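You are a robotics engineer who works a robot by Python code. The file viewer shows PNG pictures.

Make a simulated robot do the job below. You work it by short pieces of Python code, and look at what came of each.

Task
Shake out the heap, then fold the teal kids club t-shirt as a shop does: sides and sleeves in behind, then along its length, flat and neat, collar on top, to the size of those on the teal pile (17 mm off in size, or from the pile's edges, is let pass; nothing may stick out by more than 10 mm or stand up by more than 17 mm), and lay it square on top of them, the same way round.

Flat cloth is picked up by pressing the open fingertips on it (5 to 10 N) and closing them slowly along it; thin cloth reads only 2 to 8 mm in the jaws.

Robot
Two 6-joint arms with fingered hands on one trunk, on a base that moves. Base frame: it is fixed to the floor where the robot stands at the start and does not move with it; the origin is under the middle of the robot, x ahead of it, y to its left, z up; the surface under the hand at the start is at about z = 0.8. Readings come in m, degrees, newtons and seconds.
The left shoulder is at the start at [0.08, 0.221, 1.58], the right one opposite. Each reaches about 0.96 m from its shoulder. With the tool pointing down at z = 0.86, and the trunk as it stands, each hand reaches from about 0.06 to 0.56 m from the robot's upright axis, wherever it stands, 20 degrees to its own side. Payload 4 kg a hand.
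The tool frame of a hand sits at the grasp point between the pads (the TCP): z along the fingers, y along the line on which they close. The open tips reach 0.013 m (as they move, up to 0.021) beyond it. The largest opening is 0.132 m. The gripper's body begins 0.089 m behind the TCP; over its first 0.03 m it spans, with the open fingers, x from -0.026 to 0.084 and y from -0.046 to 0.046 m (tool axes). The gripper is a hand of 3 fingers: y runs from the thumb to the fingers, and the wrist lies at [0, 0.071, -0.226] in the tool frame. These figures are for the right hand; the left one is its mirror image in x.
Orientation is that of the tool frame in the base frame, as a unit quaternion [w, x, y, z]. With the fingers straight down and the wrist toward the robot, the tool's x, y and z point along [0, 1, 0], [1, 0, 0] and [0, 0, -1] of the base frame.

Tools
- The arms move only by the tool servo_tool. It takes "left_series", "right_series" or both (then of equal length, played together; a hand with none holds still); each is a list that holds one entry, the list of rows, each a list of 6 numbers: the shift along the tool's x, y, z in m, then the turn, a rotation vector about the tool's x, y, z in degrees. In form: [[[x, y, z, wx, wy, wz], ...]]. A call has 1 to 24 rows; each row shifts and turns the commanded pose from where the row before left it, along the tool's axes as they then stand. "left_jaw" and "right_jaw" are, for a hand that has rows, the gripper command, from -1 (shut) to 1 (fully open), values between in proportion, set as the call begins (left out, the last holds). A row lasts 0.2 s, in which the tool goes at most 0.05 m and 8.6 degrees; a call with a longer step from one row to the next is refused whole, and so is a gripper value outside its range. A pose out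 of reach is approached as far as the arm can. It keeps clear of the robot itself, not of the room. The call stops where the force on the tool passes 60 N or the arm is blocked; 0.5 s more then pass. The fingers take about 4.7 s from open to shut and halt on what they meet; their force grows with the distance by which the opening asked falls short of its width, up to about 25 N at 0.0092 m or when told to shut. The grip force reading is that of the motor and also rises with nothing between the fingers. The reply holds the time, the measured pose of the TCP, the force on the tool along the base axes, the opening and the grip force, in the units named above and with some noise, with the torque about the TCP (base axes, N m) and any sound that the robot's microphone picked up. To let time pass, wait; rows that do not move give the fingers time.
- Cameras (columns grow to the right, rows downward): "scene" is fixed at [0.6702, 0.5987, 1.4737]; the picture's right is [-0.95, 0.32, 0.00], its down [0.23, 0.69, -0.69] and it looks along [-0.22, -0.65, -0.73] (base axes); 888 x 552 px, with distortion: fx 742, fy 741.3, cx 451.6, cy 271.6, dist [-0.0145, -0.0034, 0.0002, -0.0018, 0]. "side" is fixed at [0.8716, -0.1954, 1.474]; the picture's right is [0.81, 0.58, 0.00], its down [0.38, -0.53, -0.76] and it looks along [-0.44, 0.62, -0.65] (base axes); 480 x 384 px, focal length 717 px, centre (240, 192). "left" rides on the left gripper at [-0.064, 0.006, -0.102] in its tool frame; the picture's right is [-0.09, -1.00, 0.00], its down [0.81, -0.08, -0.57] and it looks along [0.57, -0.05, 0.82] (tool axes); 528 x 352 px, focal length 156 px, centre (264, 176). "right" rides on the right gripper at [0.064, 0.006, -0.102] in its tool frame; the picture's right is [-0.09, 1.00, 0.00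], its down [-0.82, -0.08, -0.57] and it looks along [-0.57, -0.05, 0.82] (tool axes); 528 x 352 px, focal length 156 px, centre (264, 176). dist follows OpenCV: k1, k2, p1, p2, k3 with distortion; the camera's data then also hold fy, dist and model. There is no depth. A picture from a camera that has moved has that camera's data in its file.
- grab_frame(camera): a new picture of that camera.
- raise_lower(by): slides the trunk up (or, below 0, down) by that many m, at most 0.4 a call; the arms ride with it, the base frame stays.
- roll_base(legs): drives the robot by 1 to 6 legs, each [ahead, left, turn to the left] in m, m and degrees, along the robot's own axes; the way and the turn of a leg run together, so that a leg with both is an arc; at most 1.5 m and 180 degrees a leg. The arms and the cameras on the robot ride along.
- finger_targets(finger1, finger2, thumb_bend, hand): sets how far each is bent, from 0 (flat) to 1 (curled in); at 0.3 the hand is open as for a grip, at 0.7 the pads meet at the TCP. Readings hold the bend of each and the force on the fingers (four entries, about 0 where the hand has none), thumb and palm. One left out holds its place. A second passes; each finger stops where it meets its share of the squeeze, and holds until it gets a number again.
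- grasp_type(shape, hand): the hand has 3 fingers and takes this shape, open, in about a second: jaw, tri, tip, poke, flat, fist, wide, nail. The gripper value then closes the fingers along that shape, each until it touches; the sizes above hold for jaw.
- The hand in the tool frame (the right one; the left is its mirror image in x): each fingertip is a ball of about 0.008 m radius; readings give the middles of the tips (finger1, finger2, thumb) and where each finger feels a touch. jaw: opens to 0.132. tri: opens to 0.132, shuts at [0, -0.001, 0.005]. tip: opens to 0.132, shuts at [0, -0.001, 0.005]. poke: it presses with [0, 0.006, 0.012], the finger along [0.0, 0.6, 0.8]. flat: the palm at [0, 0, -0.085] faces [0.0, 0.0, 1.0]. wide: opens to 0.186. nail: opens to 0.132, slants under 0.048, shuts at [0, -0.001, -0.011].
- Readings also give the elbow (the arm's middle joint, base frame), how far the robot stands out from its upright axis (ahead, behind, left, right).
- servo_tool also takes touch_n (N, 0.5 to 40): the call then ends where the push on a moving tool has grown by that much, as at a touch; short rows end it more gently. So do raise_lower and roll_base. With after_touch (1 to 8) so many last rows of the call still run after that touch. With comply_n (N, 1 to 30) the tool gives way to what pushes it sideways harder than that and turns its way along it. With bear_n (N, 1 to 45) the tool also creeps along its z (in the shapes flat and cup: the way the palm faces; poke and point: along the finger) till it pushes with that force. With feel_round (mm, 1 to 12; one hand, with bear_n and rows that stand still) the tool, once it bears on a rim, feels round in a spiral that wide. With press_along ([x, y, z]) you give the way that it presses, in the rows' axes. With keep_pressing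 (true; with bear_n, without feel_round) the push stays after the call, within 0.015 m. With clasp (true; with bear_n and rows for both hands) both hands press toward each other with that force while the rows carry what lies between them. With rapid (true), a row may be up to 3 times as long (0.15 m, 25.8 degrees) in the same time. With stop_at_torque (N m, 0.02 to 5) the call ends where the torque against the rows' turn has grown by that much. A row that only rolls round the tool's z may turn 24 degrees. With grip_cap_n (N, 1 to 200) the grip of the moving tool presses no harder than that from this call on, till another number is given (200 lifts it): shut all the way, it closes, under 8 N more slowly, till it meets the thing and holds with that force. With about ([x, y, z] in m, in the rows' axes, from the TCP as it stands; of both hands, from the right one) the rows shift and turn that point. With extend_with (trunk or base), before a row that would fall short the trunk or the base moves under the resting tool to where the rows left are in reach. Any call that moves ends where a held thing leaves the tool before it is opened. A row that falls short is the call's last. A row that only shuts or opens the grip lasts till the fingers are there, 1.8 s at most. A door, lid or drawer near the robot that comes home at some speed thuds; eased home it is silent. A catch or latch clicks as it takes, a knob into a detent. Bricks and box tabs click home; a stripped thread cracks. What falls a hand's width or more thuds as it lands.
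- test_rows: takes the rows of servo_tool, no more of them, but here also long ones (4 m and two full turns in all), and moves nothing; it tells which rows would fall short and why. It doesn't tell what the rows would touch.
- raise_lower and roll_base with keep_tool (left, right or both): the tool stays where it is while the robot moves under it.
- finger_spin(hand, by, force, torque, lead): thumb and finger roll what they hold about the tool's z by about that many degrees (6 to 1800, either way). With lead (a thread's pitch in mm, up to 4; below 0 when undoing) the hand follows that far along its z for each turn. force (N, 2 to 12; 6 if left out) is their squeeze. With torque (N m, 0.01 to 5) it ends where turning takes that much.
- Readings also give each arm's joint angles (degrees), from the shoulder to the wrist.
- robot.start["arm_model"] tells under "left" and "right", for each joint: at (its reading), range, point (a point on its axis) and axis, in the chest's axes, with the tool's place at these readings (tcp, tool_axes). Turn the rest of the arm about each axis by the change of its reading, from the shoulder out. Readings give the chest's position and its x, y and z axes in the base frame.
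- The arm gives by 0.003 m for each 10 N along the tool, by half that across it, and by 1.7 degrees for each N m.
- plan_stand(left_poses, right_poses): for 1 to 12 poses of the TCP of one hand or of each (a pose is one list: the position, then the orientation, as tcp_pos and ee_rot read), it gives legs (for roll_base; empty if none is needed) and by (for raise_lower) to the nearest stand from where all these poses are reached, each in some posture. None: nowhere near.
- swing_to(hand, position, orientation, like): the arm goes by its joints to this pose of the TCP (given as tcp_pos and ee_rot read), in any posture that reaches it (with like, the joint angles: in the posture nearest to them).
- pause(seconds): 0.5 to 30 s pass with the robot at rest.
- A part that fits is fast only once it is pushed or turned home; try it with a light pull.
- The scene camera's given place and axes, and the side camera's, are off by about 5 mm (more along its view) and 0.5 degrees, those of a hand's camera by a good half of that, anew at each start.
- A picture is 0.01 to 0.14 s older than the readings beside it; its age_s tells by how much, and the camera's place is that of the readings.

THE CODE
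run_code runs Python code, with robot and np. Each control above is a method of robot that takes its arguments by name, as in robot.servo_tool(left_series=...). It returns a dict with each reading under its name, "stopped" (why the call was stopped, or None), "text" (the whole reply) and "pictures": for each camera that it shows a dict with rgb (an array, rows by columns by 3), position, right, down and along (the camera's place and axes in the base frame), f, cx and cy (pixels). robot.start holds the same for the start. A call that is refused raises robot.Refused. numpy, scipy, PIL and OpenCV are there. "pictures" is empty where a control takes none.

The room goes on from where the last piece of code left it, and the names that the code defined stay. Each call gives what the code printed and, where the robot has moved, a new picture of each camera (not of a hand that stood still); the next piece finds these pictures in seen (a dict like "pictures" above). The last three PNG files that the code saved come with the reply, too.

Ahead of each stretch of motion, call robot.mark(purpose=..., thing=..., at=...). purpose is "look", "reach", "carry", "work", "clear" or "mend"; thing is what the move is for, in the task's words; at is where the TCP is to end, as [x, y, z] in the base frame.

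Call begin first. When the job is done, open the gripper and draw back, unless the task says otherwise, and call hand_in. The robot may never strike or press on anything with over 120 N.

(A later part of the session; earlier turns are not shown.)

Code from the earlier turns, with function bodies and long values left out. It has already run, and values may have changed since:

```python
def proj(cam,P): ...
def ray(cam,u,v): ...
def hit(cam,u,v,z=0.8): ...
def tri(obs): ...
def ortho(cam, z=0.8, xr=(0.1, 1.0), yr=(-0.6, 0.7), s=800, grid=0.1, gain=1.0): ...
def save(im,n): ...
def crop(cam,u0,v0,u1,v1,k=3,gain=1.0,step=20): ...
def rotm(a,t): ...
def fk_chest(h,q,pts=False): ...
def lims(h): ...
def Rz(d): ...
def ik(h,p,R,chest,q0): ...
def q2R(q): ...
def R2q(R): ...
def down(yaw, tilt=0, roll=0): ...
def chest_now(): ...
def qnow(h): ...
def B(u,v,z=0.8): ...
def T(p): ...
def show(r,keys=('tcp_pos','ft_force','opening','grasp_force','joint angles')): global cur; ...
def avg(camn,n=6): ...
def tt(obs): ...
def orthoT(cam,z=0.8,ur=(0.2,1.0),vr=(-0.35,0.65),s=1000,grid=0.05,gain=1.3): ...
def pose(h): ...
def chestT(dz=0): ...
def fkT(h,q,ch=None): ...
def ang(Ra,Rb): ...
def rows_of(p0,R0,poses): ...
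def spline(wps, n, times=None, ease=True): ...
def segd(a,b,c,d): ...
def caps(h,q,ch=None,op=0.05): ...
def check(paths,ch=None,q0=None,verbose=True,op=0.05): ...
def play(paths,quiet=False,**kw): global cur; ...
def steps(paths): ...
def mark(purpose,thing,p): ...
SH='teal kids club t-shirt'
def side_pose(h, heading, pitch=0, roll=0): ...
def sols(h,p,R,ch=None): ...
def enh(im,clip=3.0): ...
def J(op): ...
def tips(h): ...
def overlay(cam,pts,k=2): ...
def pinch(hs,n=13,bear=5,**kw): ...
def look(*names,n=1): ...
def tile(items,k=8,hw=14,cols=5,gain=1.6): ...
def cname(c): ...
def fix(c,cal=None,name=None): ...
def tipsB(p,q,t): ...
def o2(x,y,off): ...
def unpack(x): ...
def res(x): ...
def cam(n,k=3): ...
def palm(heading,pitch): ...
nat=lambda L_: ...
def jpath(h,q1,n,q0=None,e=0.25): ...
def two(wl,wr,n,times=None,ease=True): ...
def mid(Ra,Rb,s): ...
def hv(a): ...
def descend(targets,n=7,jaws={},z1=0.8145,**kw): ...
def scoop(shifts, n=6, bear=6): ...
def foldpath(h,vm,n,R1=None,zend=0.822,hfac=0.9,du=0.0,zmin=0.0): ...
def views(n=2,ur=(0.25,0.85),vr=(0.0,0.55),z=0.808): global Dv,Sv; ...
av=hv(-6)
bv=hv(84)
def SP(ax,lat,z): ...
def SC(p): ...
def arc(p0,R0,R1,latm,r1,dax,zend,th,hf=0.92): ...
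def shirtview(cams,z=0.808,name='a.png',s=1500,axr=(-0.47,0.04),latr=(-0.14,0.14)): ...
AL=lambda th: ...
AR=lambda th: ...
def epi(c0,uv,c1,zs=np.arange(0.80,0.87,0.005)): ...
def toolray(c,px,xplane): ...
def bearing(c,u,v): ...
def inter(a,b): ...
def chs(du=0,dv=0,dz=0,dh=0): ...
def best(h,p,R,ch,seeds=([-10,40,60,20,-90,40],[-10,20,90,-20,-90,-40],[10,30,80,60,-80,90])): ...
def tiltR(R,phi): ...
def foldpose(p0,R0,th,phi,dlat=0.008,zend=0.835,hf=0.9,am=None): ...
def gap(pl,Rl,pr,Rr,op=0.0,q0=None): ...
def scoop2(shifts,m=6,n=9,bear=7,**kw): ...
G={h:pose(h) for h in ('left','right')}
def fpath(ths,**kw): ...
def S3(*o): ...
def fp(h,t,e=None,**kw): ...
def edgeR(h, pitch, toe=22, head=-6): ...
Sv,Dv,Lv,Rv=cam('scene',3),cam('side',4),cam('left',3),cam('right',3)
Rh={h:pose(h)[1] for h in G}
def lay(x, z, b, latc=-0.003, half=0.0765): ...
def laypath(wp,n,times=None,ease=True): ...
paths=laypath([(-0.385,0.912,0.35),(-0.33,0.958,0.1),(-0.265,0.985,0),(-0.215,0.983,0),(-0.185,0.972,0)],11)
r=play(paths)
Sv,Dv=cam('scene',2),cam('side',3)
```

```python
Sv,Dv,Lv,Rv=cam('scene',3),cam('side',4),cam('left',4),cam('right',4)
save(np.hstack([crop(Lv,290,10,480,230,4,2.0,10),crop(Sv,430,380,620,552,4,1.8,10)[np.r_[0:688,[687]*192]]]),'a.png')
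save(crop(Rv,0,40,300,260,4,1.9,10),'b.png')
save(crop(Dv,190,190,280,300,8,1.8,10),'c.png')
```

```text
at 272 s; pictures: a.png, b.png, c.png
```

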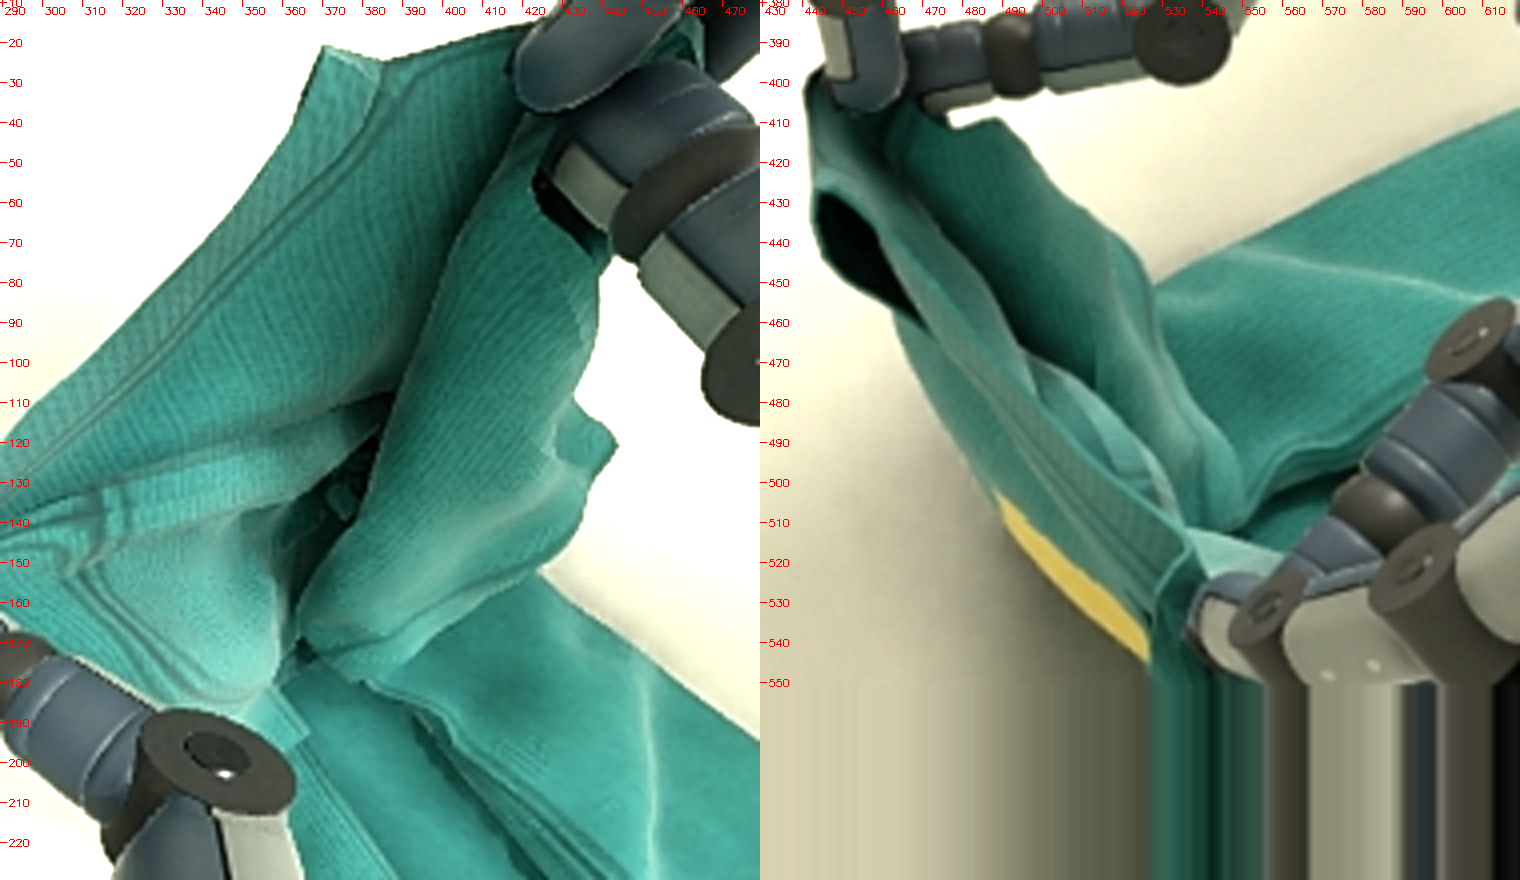

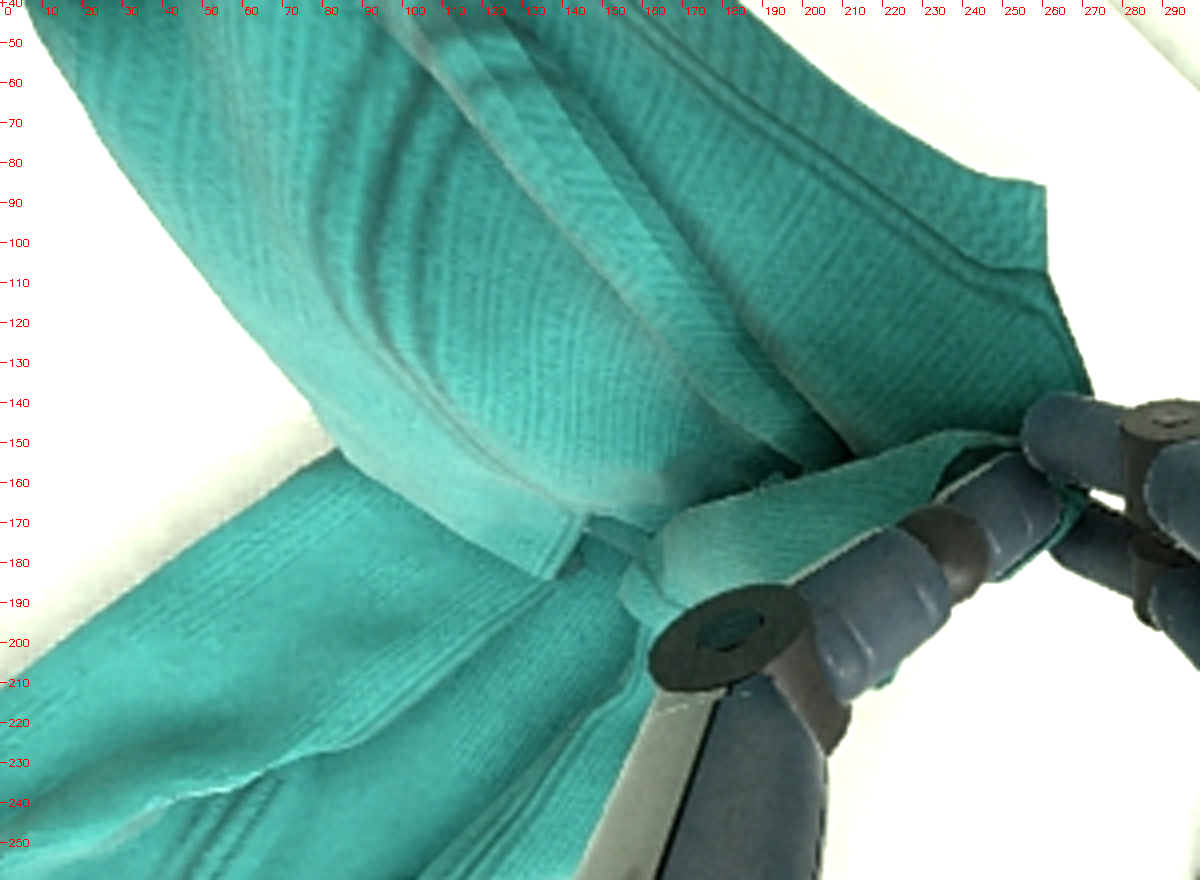

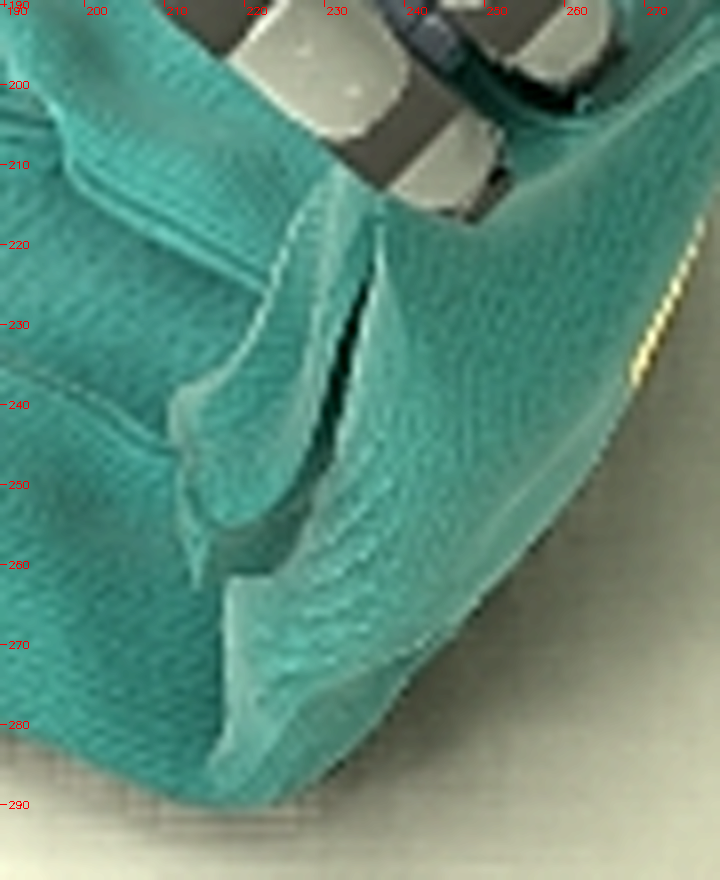

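```python
for s in [(489,409),(477,411),(496,417),(503,428),(522,440),(528,451)]: print('tip',s,S3((Lv,444,121),(Sv,*s)))
for d in [(231,211),(222,223),(211,239),(218,255),(214,262),(237,220)]: print('tip/side',d,S3((Lv,444,121),(Dv,*d)))
for l in [(436,140),(432,148),(437,133),(433,109),(439,80)]:
    print('cuff2',l,S3((Lv,*l),(Dv,211,239)),S3((Lv,*l),(Dv,218,255)),S3((Lv,*l),(Sv,522,440)))
print('underarm',S3((Lv,364,165),(Sv,550,507),(Rv,155,188)))
```

```text
tip (489, 409) (array([-0.2259, -0.1005,  0.8738]), [11.0, 8.5])
tip (477, 411) (array([-0.2246, -0.1206,  0.8413]), [10.8, 9.1])
tip (496, 417) (array([-0.2262, -0.0909,  0.8812]), [4.9, 3.7])
tip (503, 428) (array([-0.2259, -0.0806,  0.8879]), [3.4, 2.6])
tip (522, 440) (array([-0.2259, -0.0522,  0.9232]), [15.9, 10.9])
tip (528, 451) (array([-0.2248, -0.0418,  0.9319]), [25.5, 17.1])
tip/side (231, 211) (array([-0.2226, -0.0606,  0.9222]), [8.4, 4.7])
tip/side (222, 223) (array([-0.2252, -0.0701,  0.9087]), [2.9, 1.7])
tip/side (211, 239) (array([-0.2282, -0.0825,  0.8906]), [2.9, 1.7])
tip/side (218, 255) (array([-0.222 , -0.0889,  0.8749]), [5.0, 3.5])
tip/side (214, 262) (array([-0.223 , -0.0941,  0.867 ]), [3.3, 2.4])
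tip/side (237, 220) (array([-0.2181, -0.0634,  0.914 ]), [14.6, 8.6])
cuff2 (436, 140) (array([-0.2375, -0.0714,  0.8772]), [0.1, 0.0]) (array([-0.2319, -0.0772,  0.8604]), [7.3, 5.3]) (array([-0.2373, -0.0656,  0.8825]), [3.7, 3.2])
cuff2 (432, 148) (array([-0.2418, -0.0661,  0.8709]), [0.8, 0.5]) (array([-0.2363, -0.0715,  0.8534]), [7.8, 5.9]) (array([-0.2425, -0.0695,  0.8661]), [1.1, 1.0])
cuff2 (437, 133) (array([-0.2335, -0.0752,  0.8819]), [1.9, 1.2]) (array([-0.2277, -0.0811,  0.8654]), [5.6, 4.0]) (array([-0.232 , -0.0594,  0.9   ]), [7.3, 5.8])
cuff2 (433, 109) (array([-0.2188, -0.0853,  0.8962]), [11.6, 7.5]) (array([-0.2122, -0.0919,  0.8806]), [3.7, 2.6]) (array([-0.2161, -0.0384,  0.9508]), [17.6, 11.1])
cuff2 (439, 80) (array([-0.2058, -0.0982,  0.9133]), [19.1, 11.5]) (array([-0.1983, -0.1056,  0.8992]), [10.4, 6.9]) (array([-0.2072, -0.0254,  0.9855]), [34.9, 17.6])
underarm (array([-0.2306, -0.0098,  0.8575]), [12.2, 7.9, 9.8])
at 272 s; pictures: none, as the robot has not moved
```

```python
mark('work',SH,lay(-0.418,0.84,1)['right'][0])
paths=laypath([(-0.225,0.973,0),(-0.265,0.965,0),(-0.305,0.945,0),(-0.35,0.906,0.1),(-0.383,0.876,0.3)],12)
steps(paths); check(paths,op=0.0)
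r=play(paths); print(r['left_fingertips'],r['right_fingertips'])
Sv,Dv,Lv,Rv=cam('scene',3),cam('side',4),cam('left',2),cam('right',2)
shirtview([Dv,Sv],0.822,'a.png',2200,(-0.5,-0.18),(-0.14,0.14))
save(crop(Dv,50,120,320,310,4,1.7),'b.png')
```

```text
left 12 max step 0.027 0.11
right 12 max step 0.0259 0.0
left maxerr 0.0000 at 6 qmin [ -4.  -0.  69.  32. -93.  25.] qmax [ -3.  32.  98.  32. -85.  31.] maxdq 4.9 end [ -3.  -0.  98.  32. -85.  25.]
right maxerr 0.0000 at 5 qmin [-19.  -0.  72.  24. -79.  44.] qmax [-11.  28.  94.  27. -68.  49.] maxdq 4.3 end [-19.  -0.  94.  24. -68.  49.]
arm gap [0.05 6.   4.   4.  ]
t 274.9 stopped None
  left uvz [0.4006 0.3309 0.8989] {'ft_force': [1.2, -0.3, -0.5], 'opening': 0.0002, 'grasp_force': 24.5, 'joint angles': [-3.0, -0.6, 0.0, 98.5, 32.1, -85.6, 25.8]}
  right uvz [0.396  0.1769 0.8756] {'ft_force': [2.6, 1.1, 0.1], 'opening': 0.0, 'grasp_force': 24.9, 'joint angles': [-19.1, -0.9, 0.0, 94.5, 24.1, -67.7, 49.1]}
  err left [ 0.      0.0001 -0.0003] 0.3
  err right [-0.0003 -0.0006 -0.0004] 0.0
[[-0.012, 0.001, 0.004], [0.0122, 0.001, 0.0041], [-0.0002, -0.011, 0.0022]] [[0.0116, 0.0044, 0.0053], [-0.012, 0.007, 0.0061], [-0.0005, -0.0064, 0.0035]]
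at 276 s; pictures: scene, right, left, side, a.png, b.png
```

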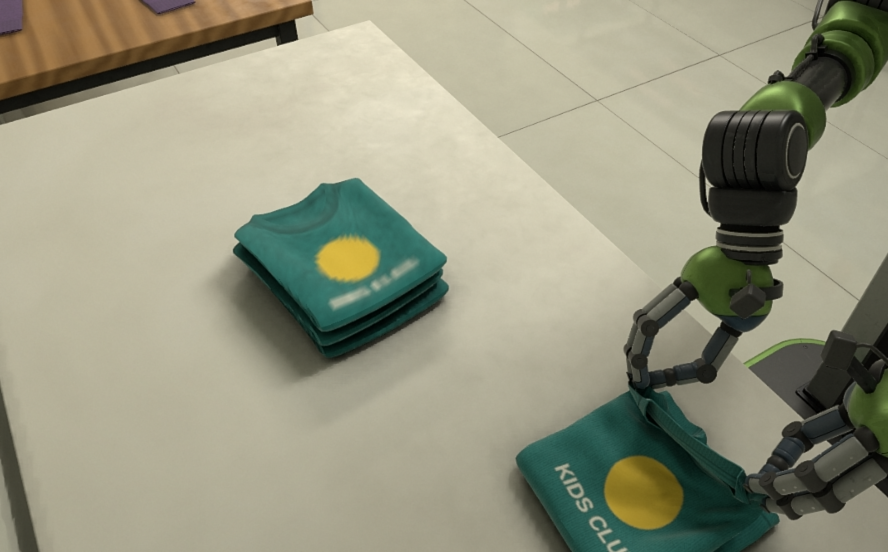

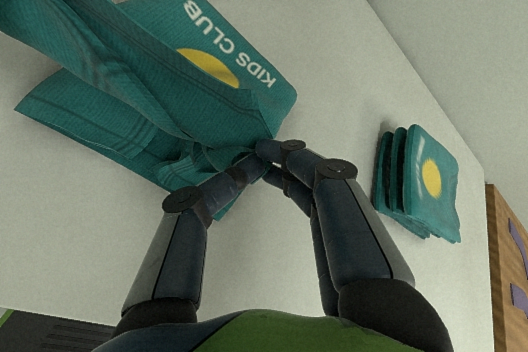

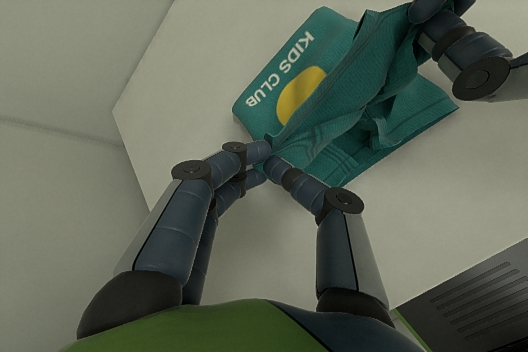

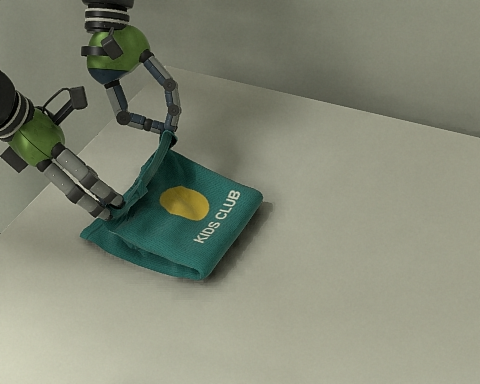

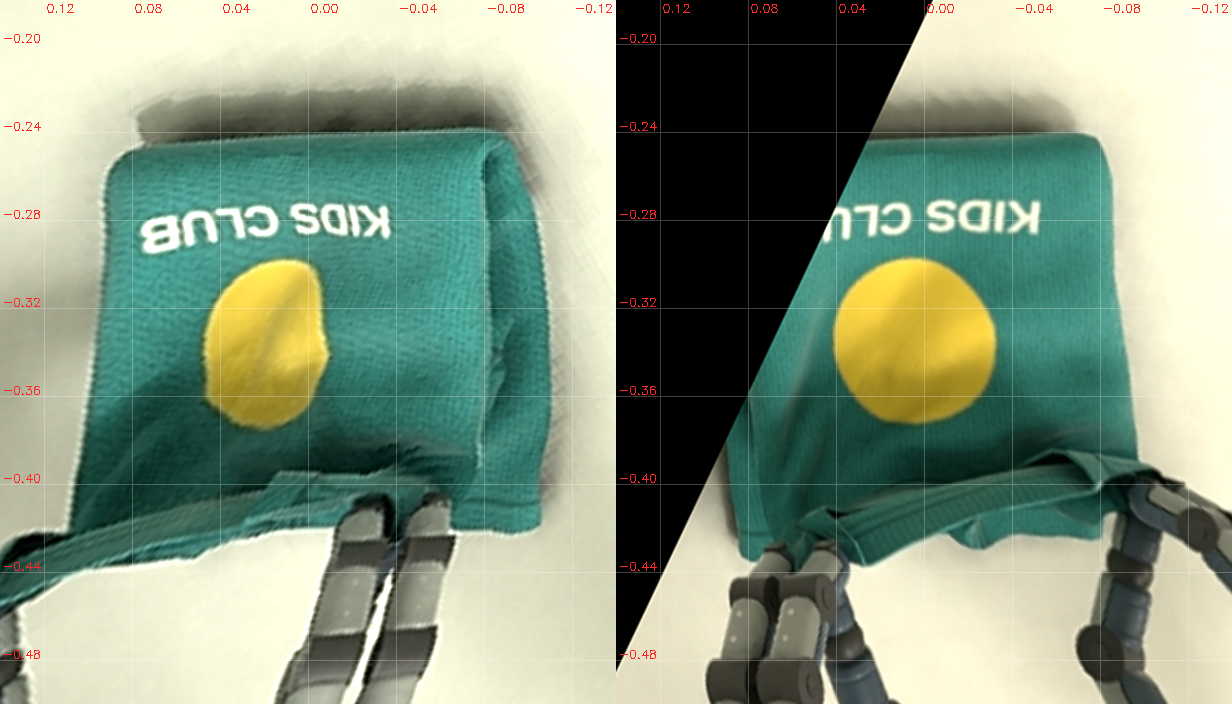

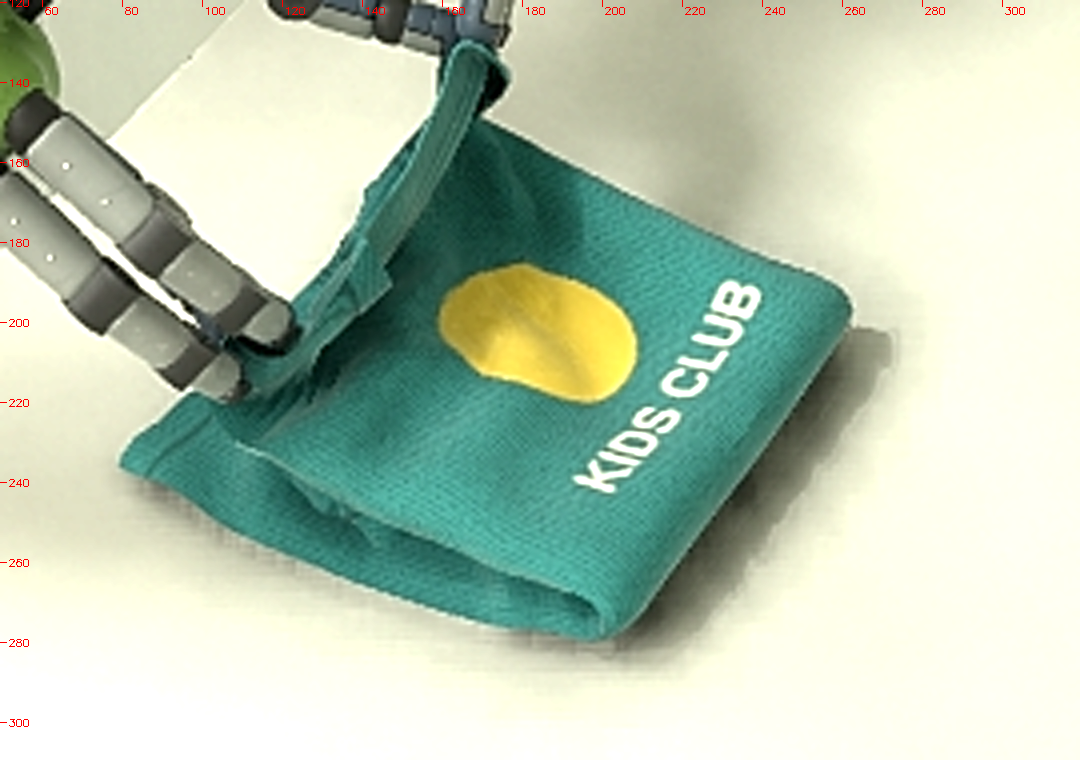

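```python
paths=laypath([(-0.408,0.853,0.65),(-0.424,0.838,0.95),(-0.434,0.834,1.0)],7)
steps(paths); check(paths,op=0.0)
r=play(paths); print(r['left_fingertips'],r['right_fingertips'])
Sv,Dv,Lv,Rv=cam('scene',3),cam('side',4),cam('left',2),cam('right',2)
shirtview([Dv,Sv],0.822,'a.png',2200,(-0.5,-0.18),(-0.14,0.14))
save(crop(Dv,30,120,300,310,4,1.7),'b.png')
```

```text
left 7 max step 0.0176 0.09
right 7 max step 0.0128 0.0
left maxerr 0.0000 at 3 qmin [ -3.  -9.  96.  32. -85.  19.] qmax [ -2.  -1.  98.  33. -77.  25.] maxdq 1.9 end [ -2.  -9.  96.  33. -77.  19.]
right maxerr 0.0000 at 3 qmin [-23.  -6.  92.  24. -67.  49.] qmax [-19.  -1.  94.  24. -60.  50.] maxdq 1.6 end [-23.  -6.  93.  24. -60.  50.]
arm gap [0.05 4.   4.   4.  ]
t 277.7 stopped None
  left uvz [0.3357 0.3372 0.8343] {'ft_force': [1.7, 0.0, 0.9], 'opening': 0.0002, 'grasp_force': 25.0, 'joint angles': [-2.6, -10.0, 0.0, 97.0, 33.0, -76.2, 19.1]}
  right uvz [0.3458 0.1829 0.834 ] {'ft_force': [2.2, 1.5, 0.7], 'opening': 0.0, 'grasp_force': 25.5, 'joint angles': [-22.9, -7.0, 0.0, 93.8, 23.8, -59.9, 49.9]}
  err left [ 0.     -0.0005  0.0003] 0.4
  err right [0.0002 0.0001 0.    ] 0.0
[[-0.012, 0.001, 0.004], [0.0122, 0.001, 0.0041], [-0.0002, -0.011, 0.0022]] [[0.0116, 0.0044, 0.0053], [-0.012, 0.007, 0.0061], [-0.0005, -0.0064, 0.0035]]
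at 278 s; pictures: scene, right, left, side, a.png, b.png
```

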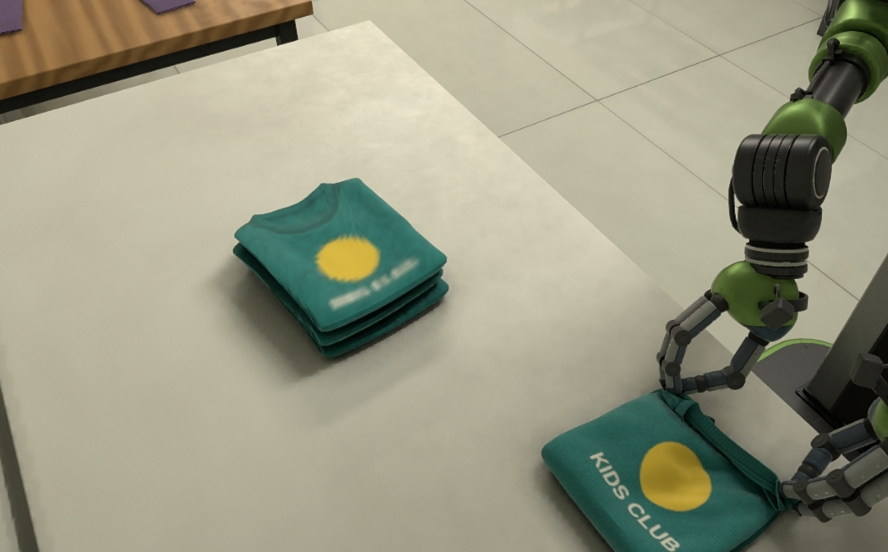

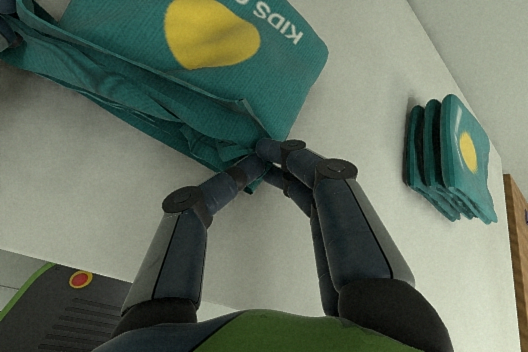

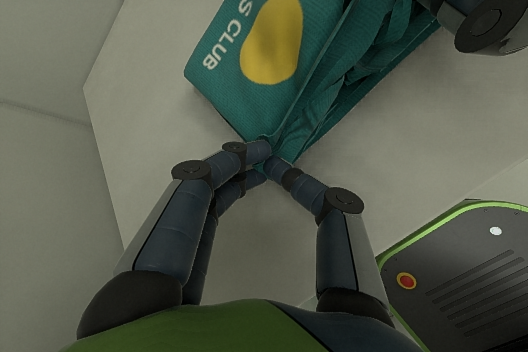

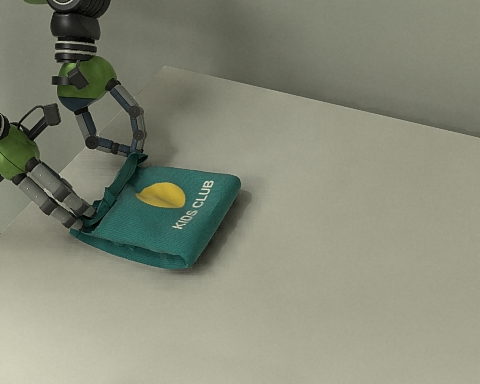

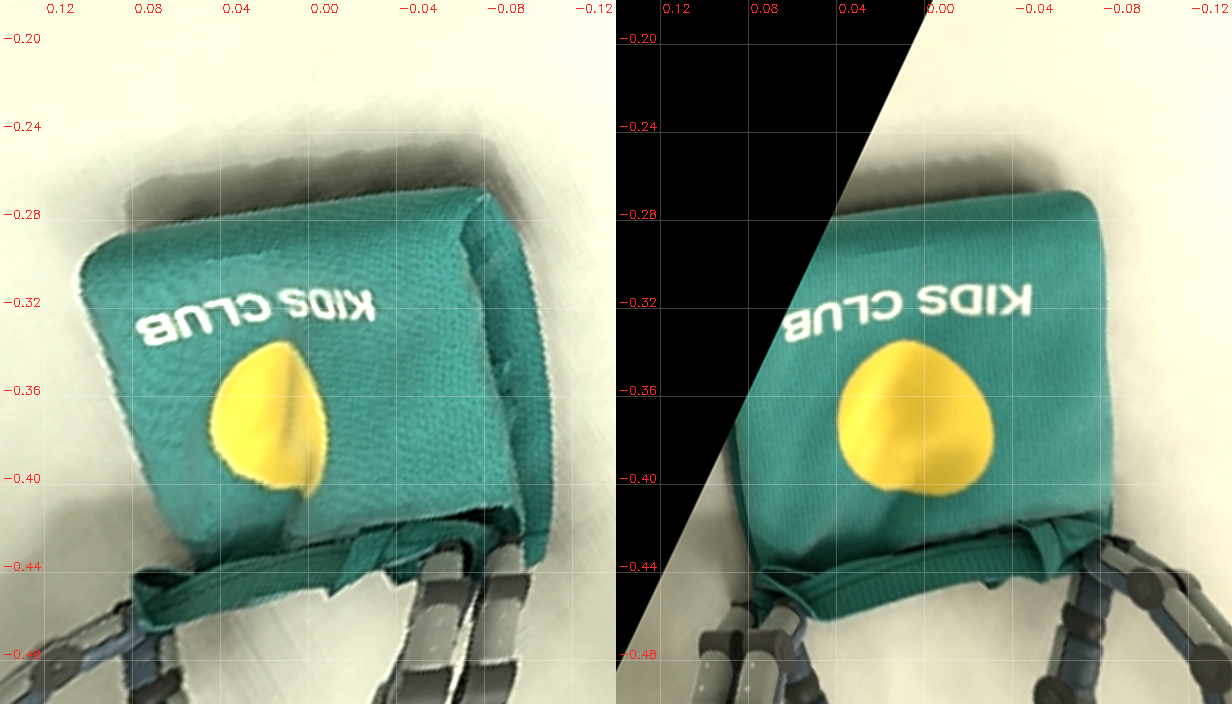

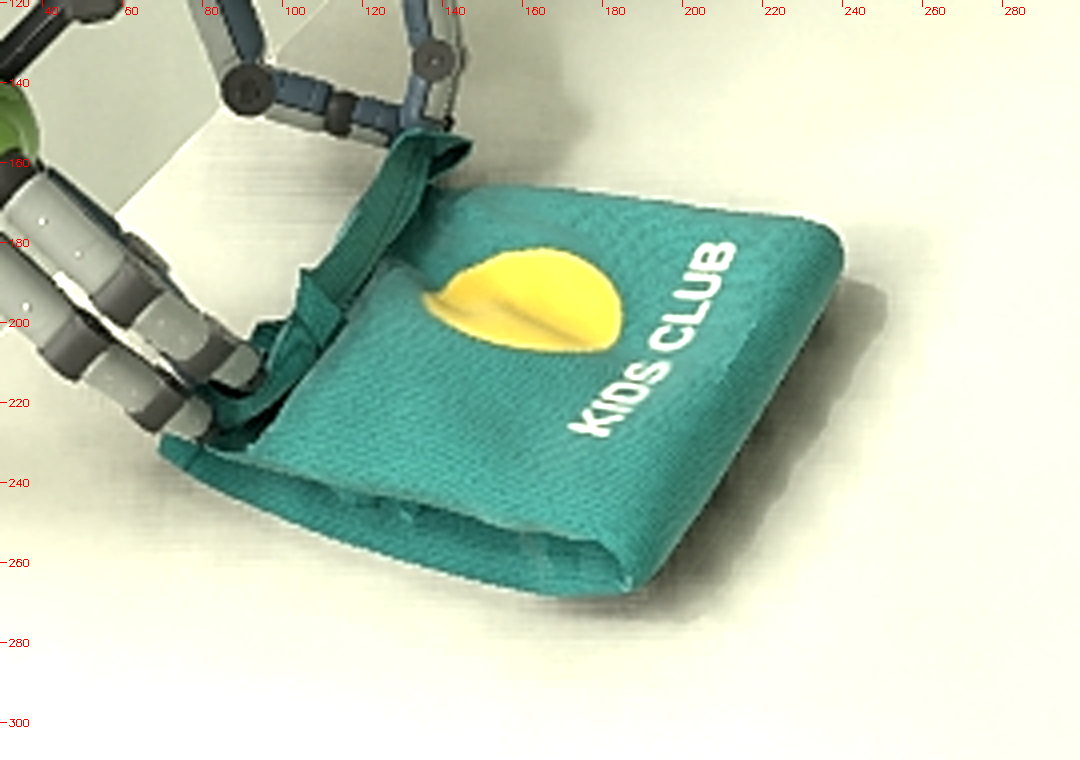

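```python
Lv,Rv=cam('left',4),cam('right',4)
save(crop(Sv,520,370,820,552,4,1.6),'a.png')
save(np.vstack([crop(Lv,170,0,470,200,4,2.0),crop(Rv,0,0,300,210,4,1.8)]),'b.png')
```

```text
at 278 s; pictures: a.png, b.png
```

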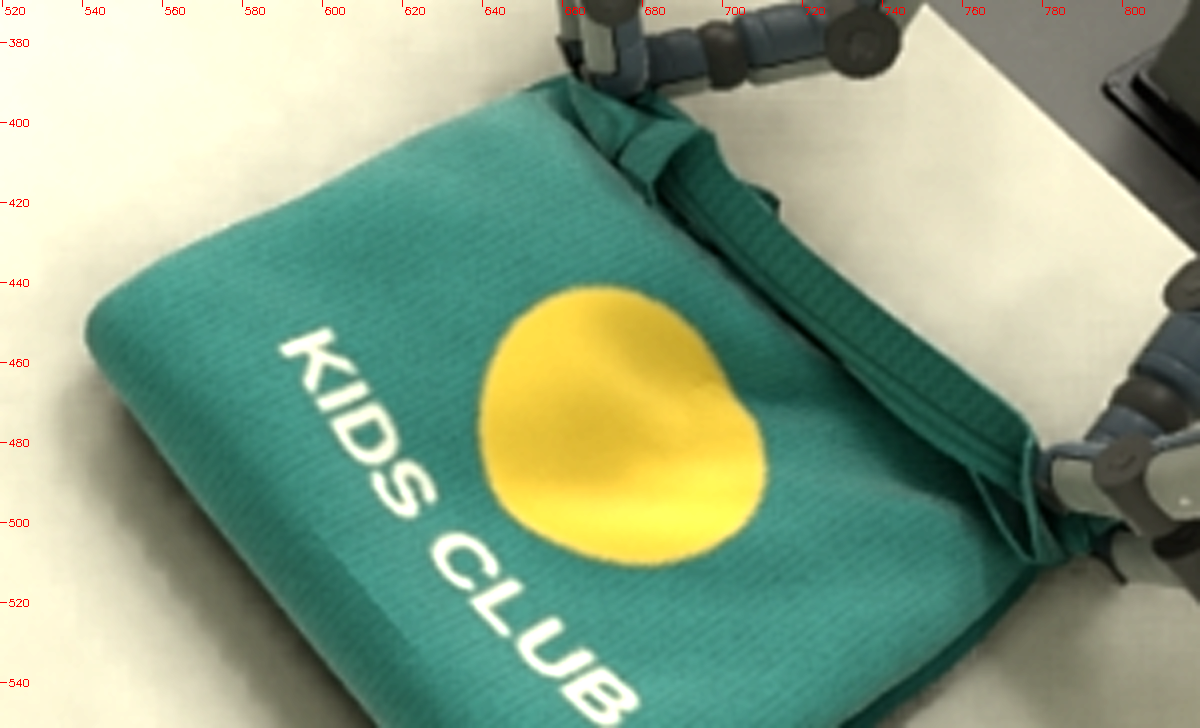

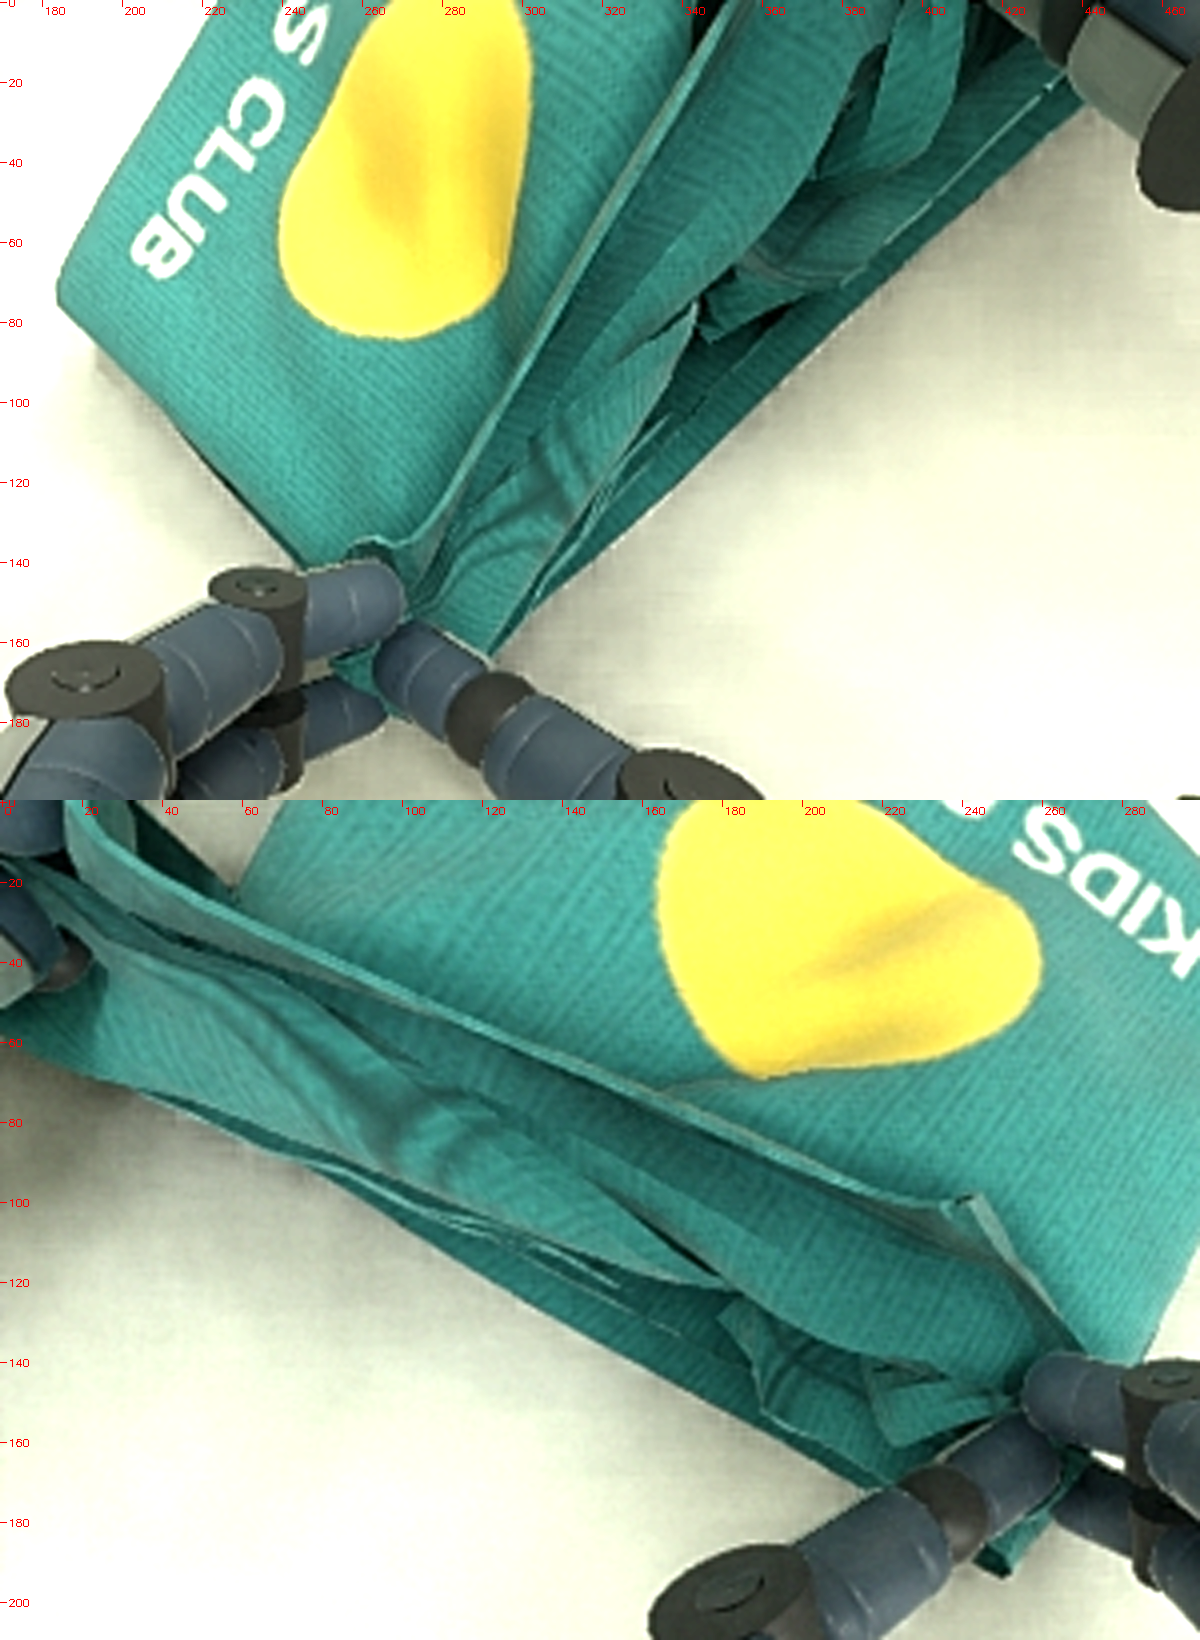

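```python
paths={h:[(pose(h)[0]-av*0.002*i+[0,0,0.0005*i],Rh[h]) for i in (0.5,1,2,3,4,4)] for h in G}
mark('clear',SH,paths['left'][-1][0])
r=play(paths,left_jaw=J(0.022),right_jaw=J(0.022))
Sv,Dv,Lv,Rv=cam('scene',3),cam('side',4),cam('left',3),cam('right',3)
save(np.hstack([crop(Sv,600,370,820,552,4,1.6),crop(Dv,30,110,200,292,4,1.7)]),'a.png')
save(np.vstack([crop(Lv,170,0,470,200,4,2.0),crop(Rv,0,0,300,210,4,1.8)]),'b.png')
```

```text
t 279.4 stopped None
  left uvz [0.3277 0.3382 0.8366] {'ft_force': [1.4, -0.2, -0.4], 'opening': 0.0186, 'grasp_force': 2.3, 'joint angles': [-2.2, -11.1, 0.0, 98.3, 33.5, -76.9, 19.1]}
  right uvz [0.3377 0.1842 0.8365] {'ft_force': [2.2, 1.1, -0.7], 'opening': 0.0173, 'grasp_force': 1.5, 'joint angles': [-23.7, -8.1, 0.0, 95.3, 23.3, -60.0, 50.9]}
  err left [-0.0001  0.0002  0.0003] 0.3
  err right [-0.0001  0.0005  0.0005] 0.0
at 280 s; pictures: scene, right, left, side, a.png, b.png
```

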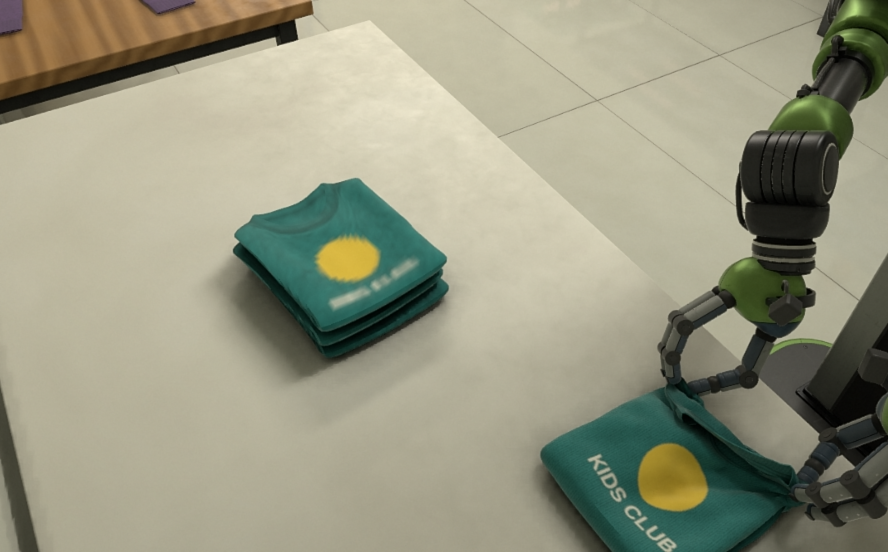

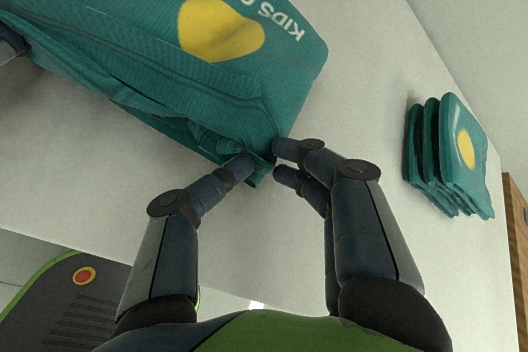

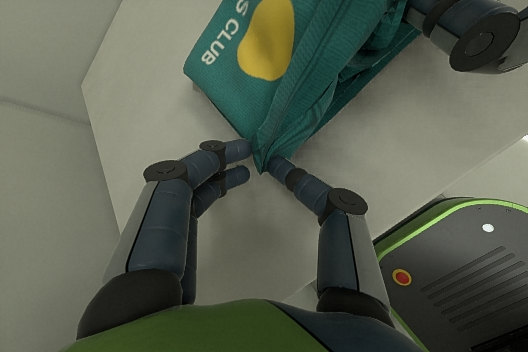

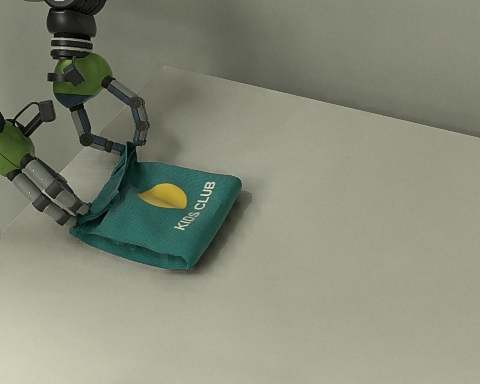

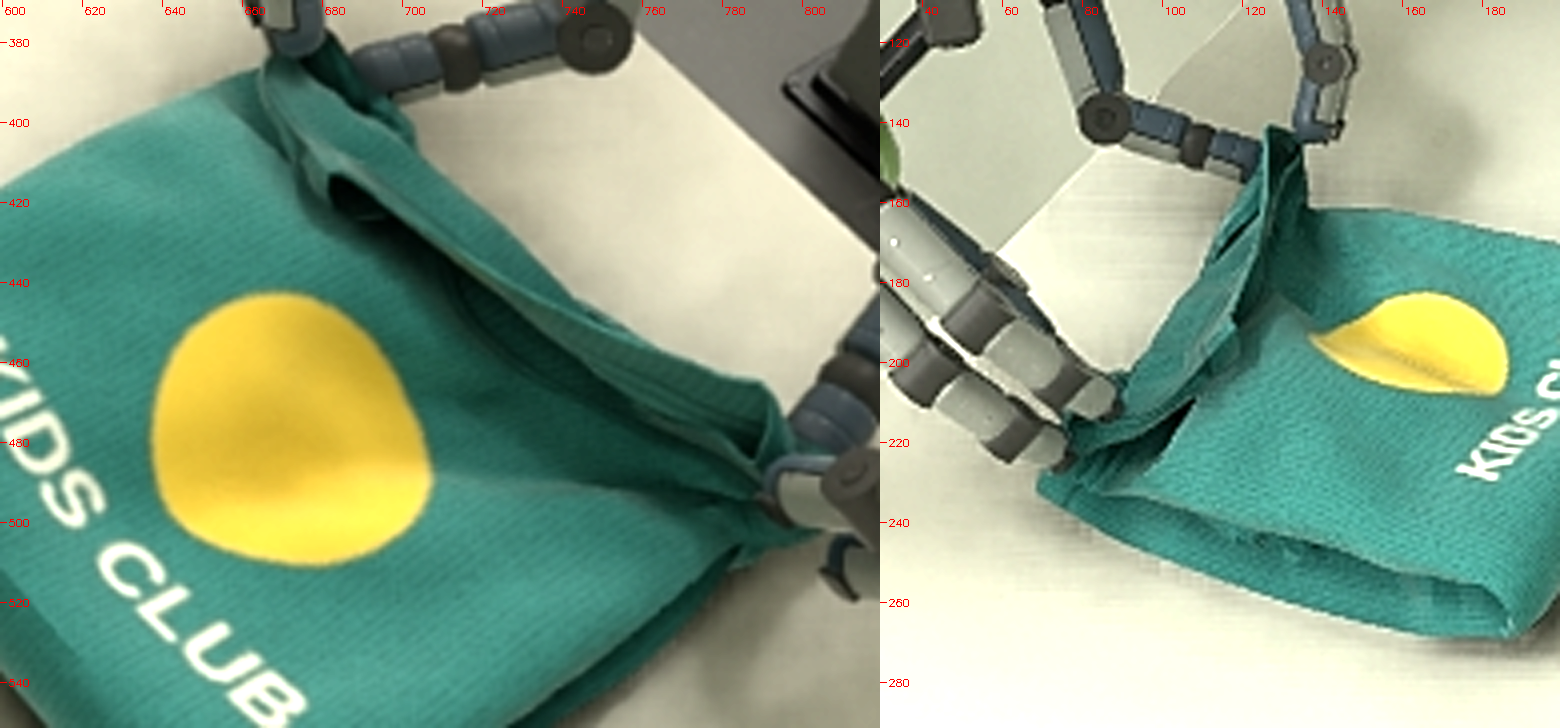

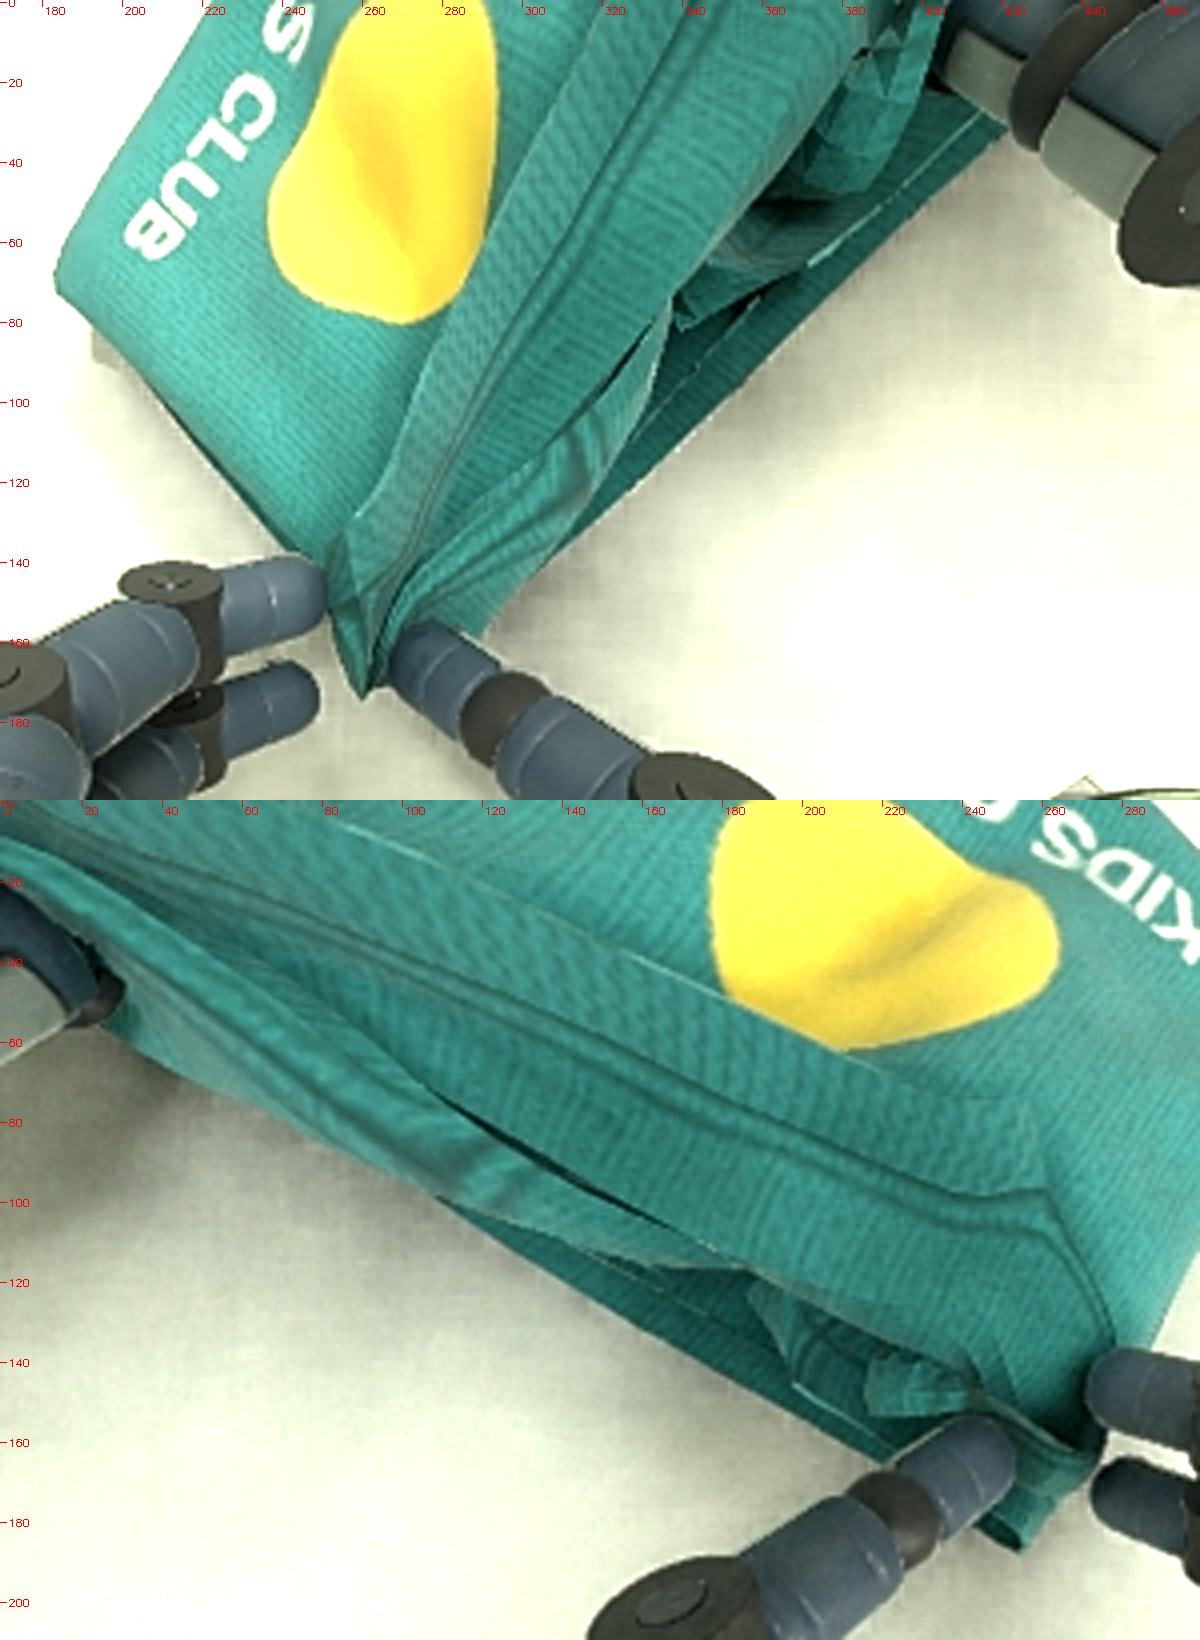

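```python
paths={}
for h,s in (('left',1),('right',-1)):
    p,R=pose(h)
    paths[h]=spline([(p,R),(p-av*0.022+[0,0,-0.001],R),(p-av*0.045+bv*s*0.004+[0,0,0.012],R),(p-av*0.05+bv*s*0.012+[0,0,0.045],R)],7,times=[0,1,2,3])
mark('clear',SH,paths['left'][-1][0])
check(paths,op=0.03)
r=play(paths,left_jaw=J(0.025),right_jaw=J(0.025))
Sv,Dv,Lv,Rv=cam('scene',3),cam('side',4),cam('left',3),cam('right',3)
save(np.hstack([crop(Sv,600,370,820,552,4,1.6),crop(Dv,30,110,200,292,4,1.7)]),'a.png')
shirtview([Dv,Sv,Lv],0.825,'b.png',1800,(-0.52,-0.22),(-0.13,0.13))
```

```text
left maxerr 0.0000 at 5 qmin [ -2. -19.  98.  34. -84.  18.] qmax [  1. -11. 112.  34. -77.  19.] maxdq 3.3 end [  1. -19. 112.  34. -84.  19.]
right maxerr 0.0000 at 5 qmin [-27. -16.  95.  21. -65.  51.] qmax [-24.  -8. 109.  23. -59.  57.] maxdq 3.4 end [-26. -16. 109.  21. -65.  57.]
arm gap [0.05 0.   4.   4.  ]
t 281.5 stopped None
  left uvz [0.2786 0.355  0.8812] {'ft_force': [1.1, 0.0, -0.6], 'opening': 0.025, 'grasp_force': 0.0, 'joint angles': [1.2, -19.2, 0.0, 112.4, 33.4, -83.8, 19.6]}
  right uvz [0.2863 0.177  0.8811] {'ft_force': [2.0, 0.8, -0.7], 'opening': 0.0243, 'grasp_force': 0.0, 'joint angles': [-26.5, -16.2, 0.0, 109.8, 20.7, -64.9, 56.6]}
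  err left [-0.0006 -0.0003 -0.0004] 0.0
  err right [-0.0004 -0.0005 -0.0004] 0.0
at 281 s; pictures: scene, right, left, side, a.png, b.png
```

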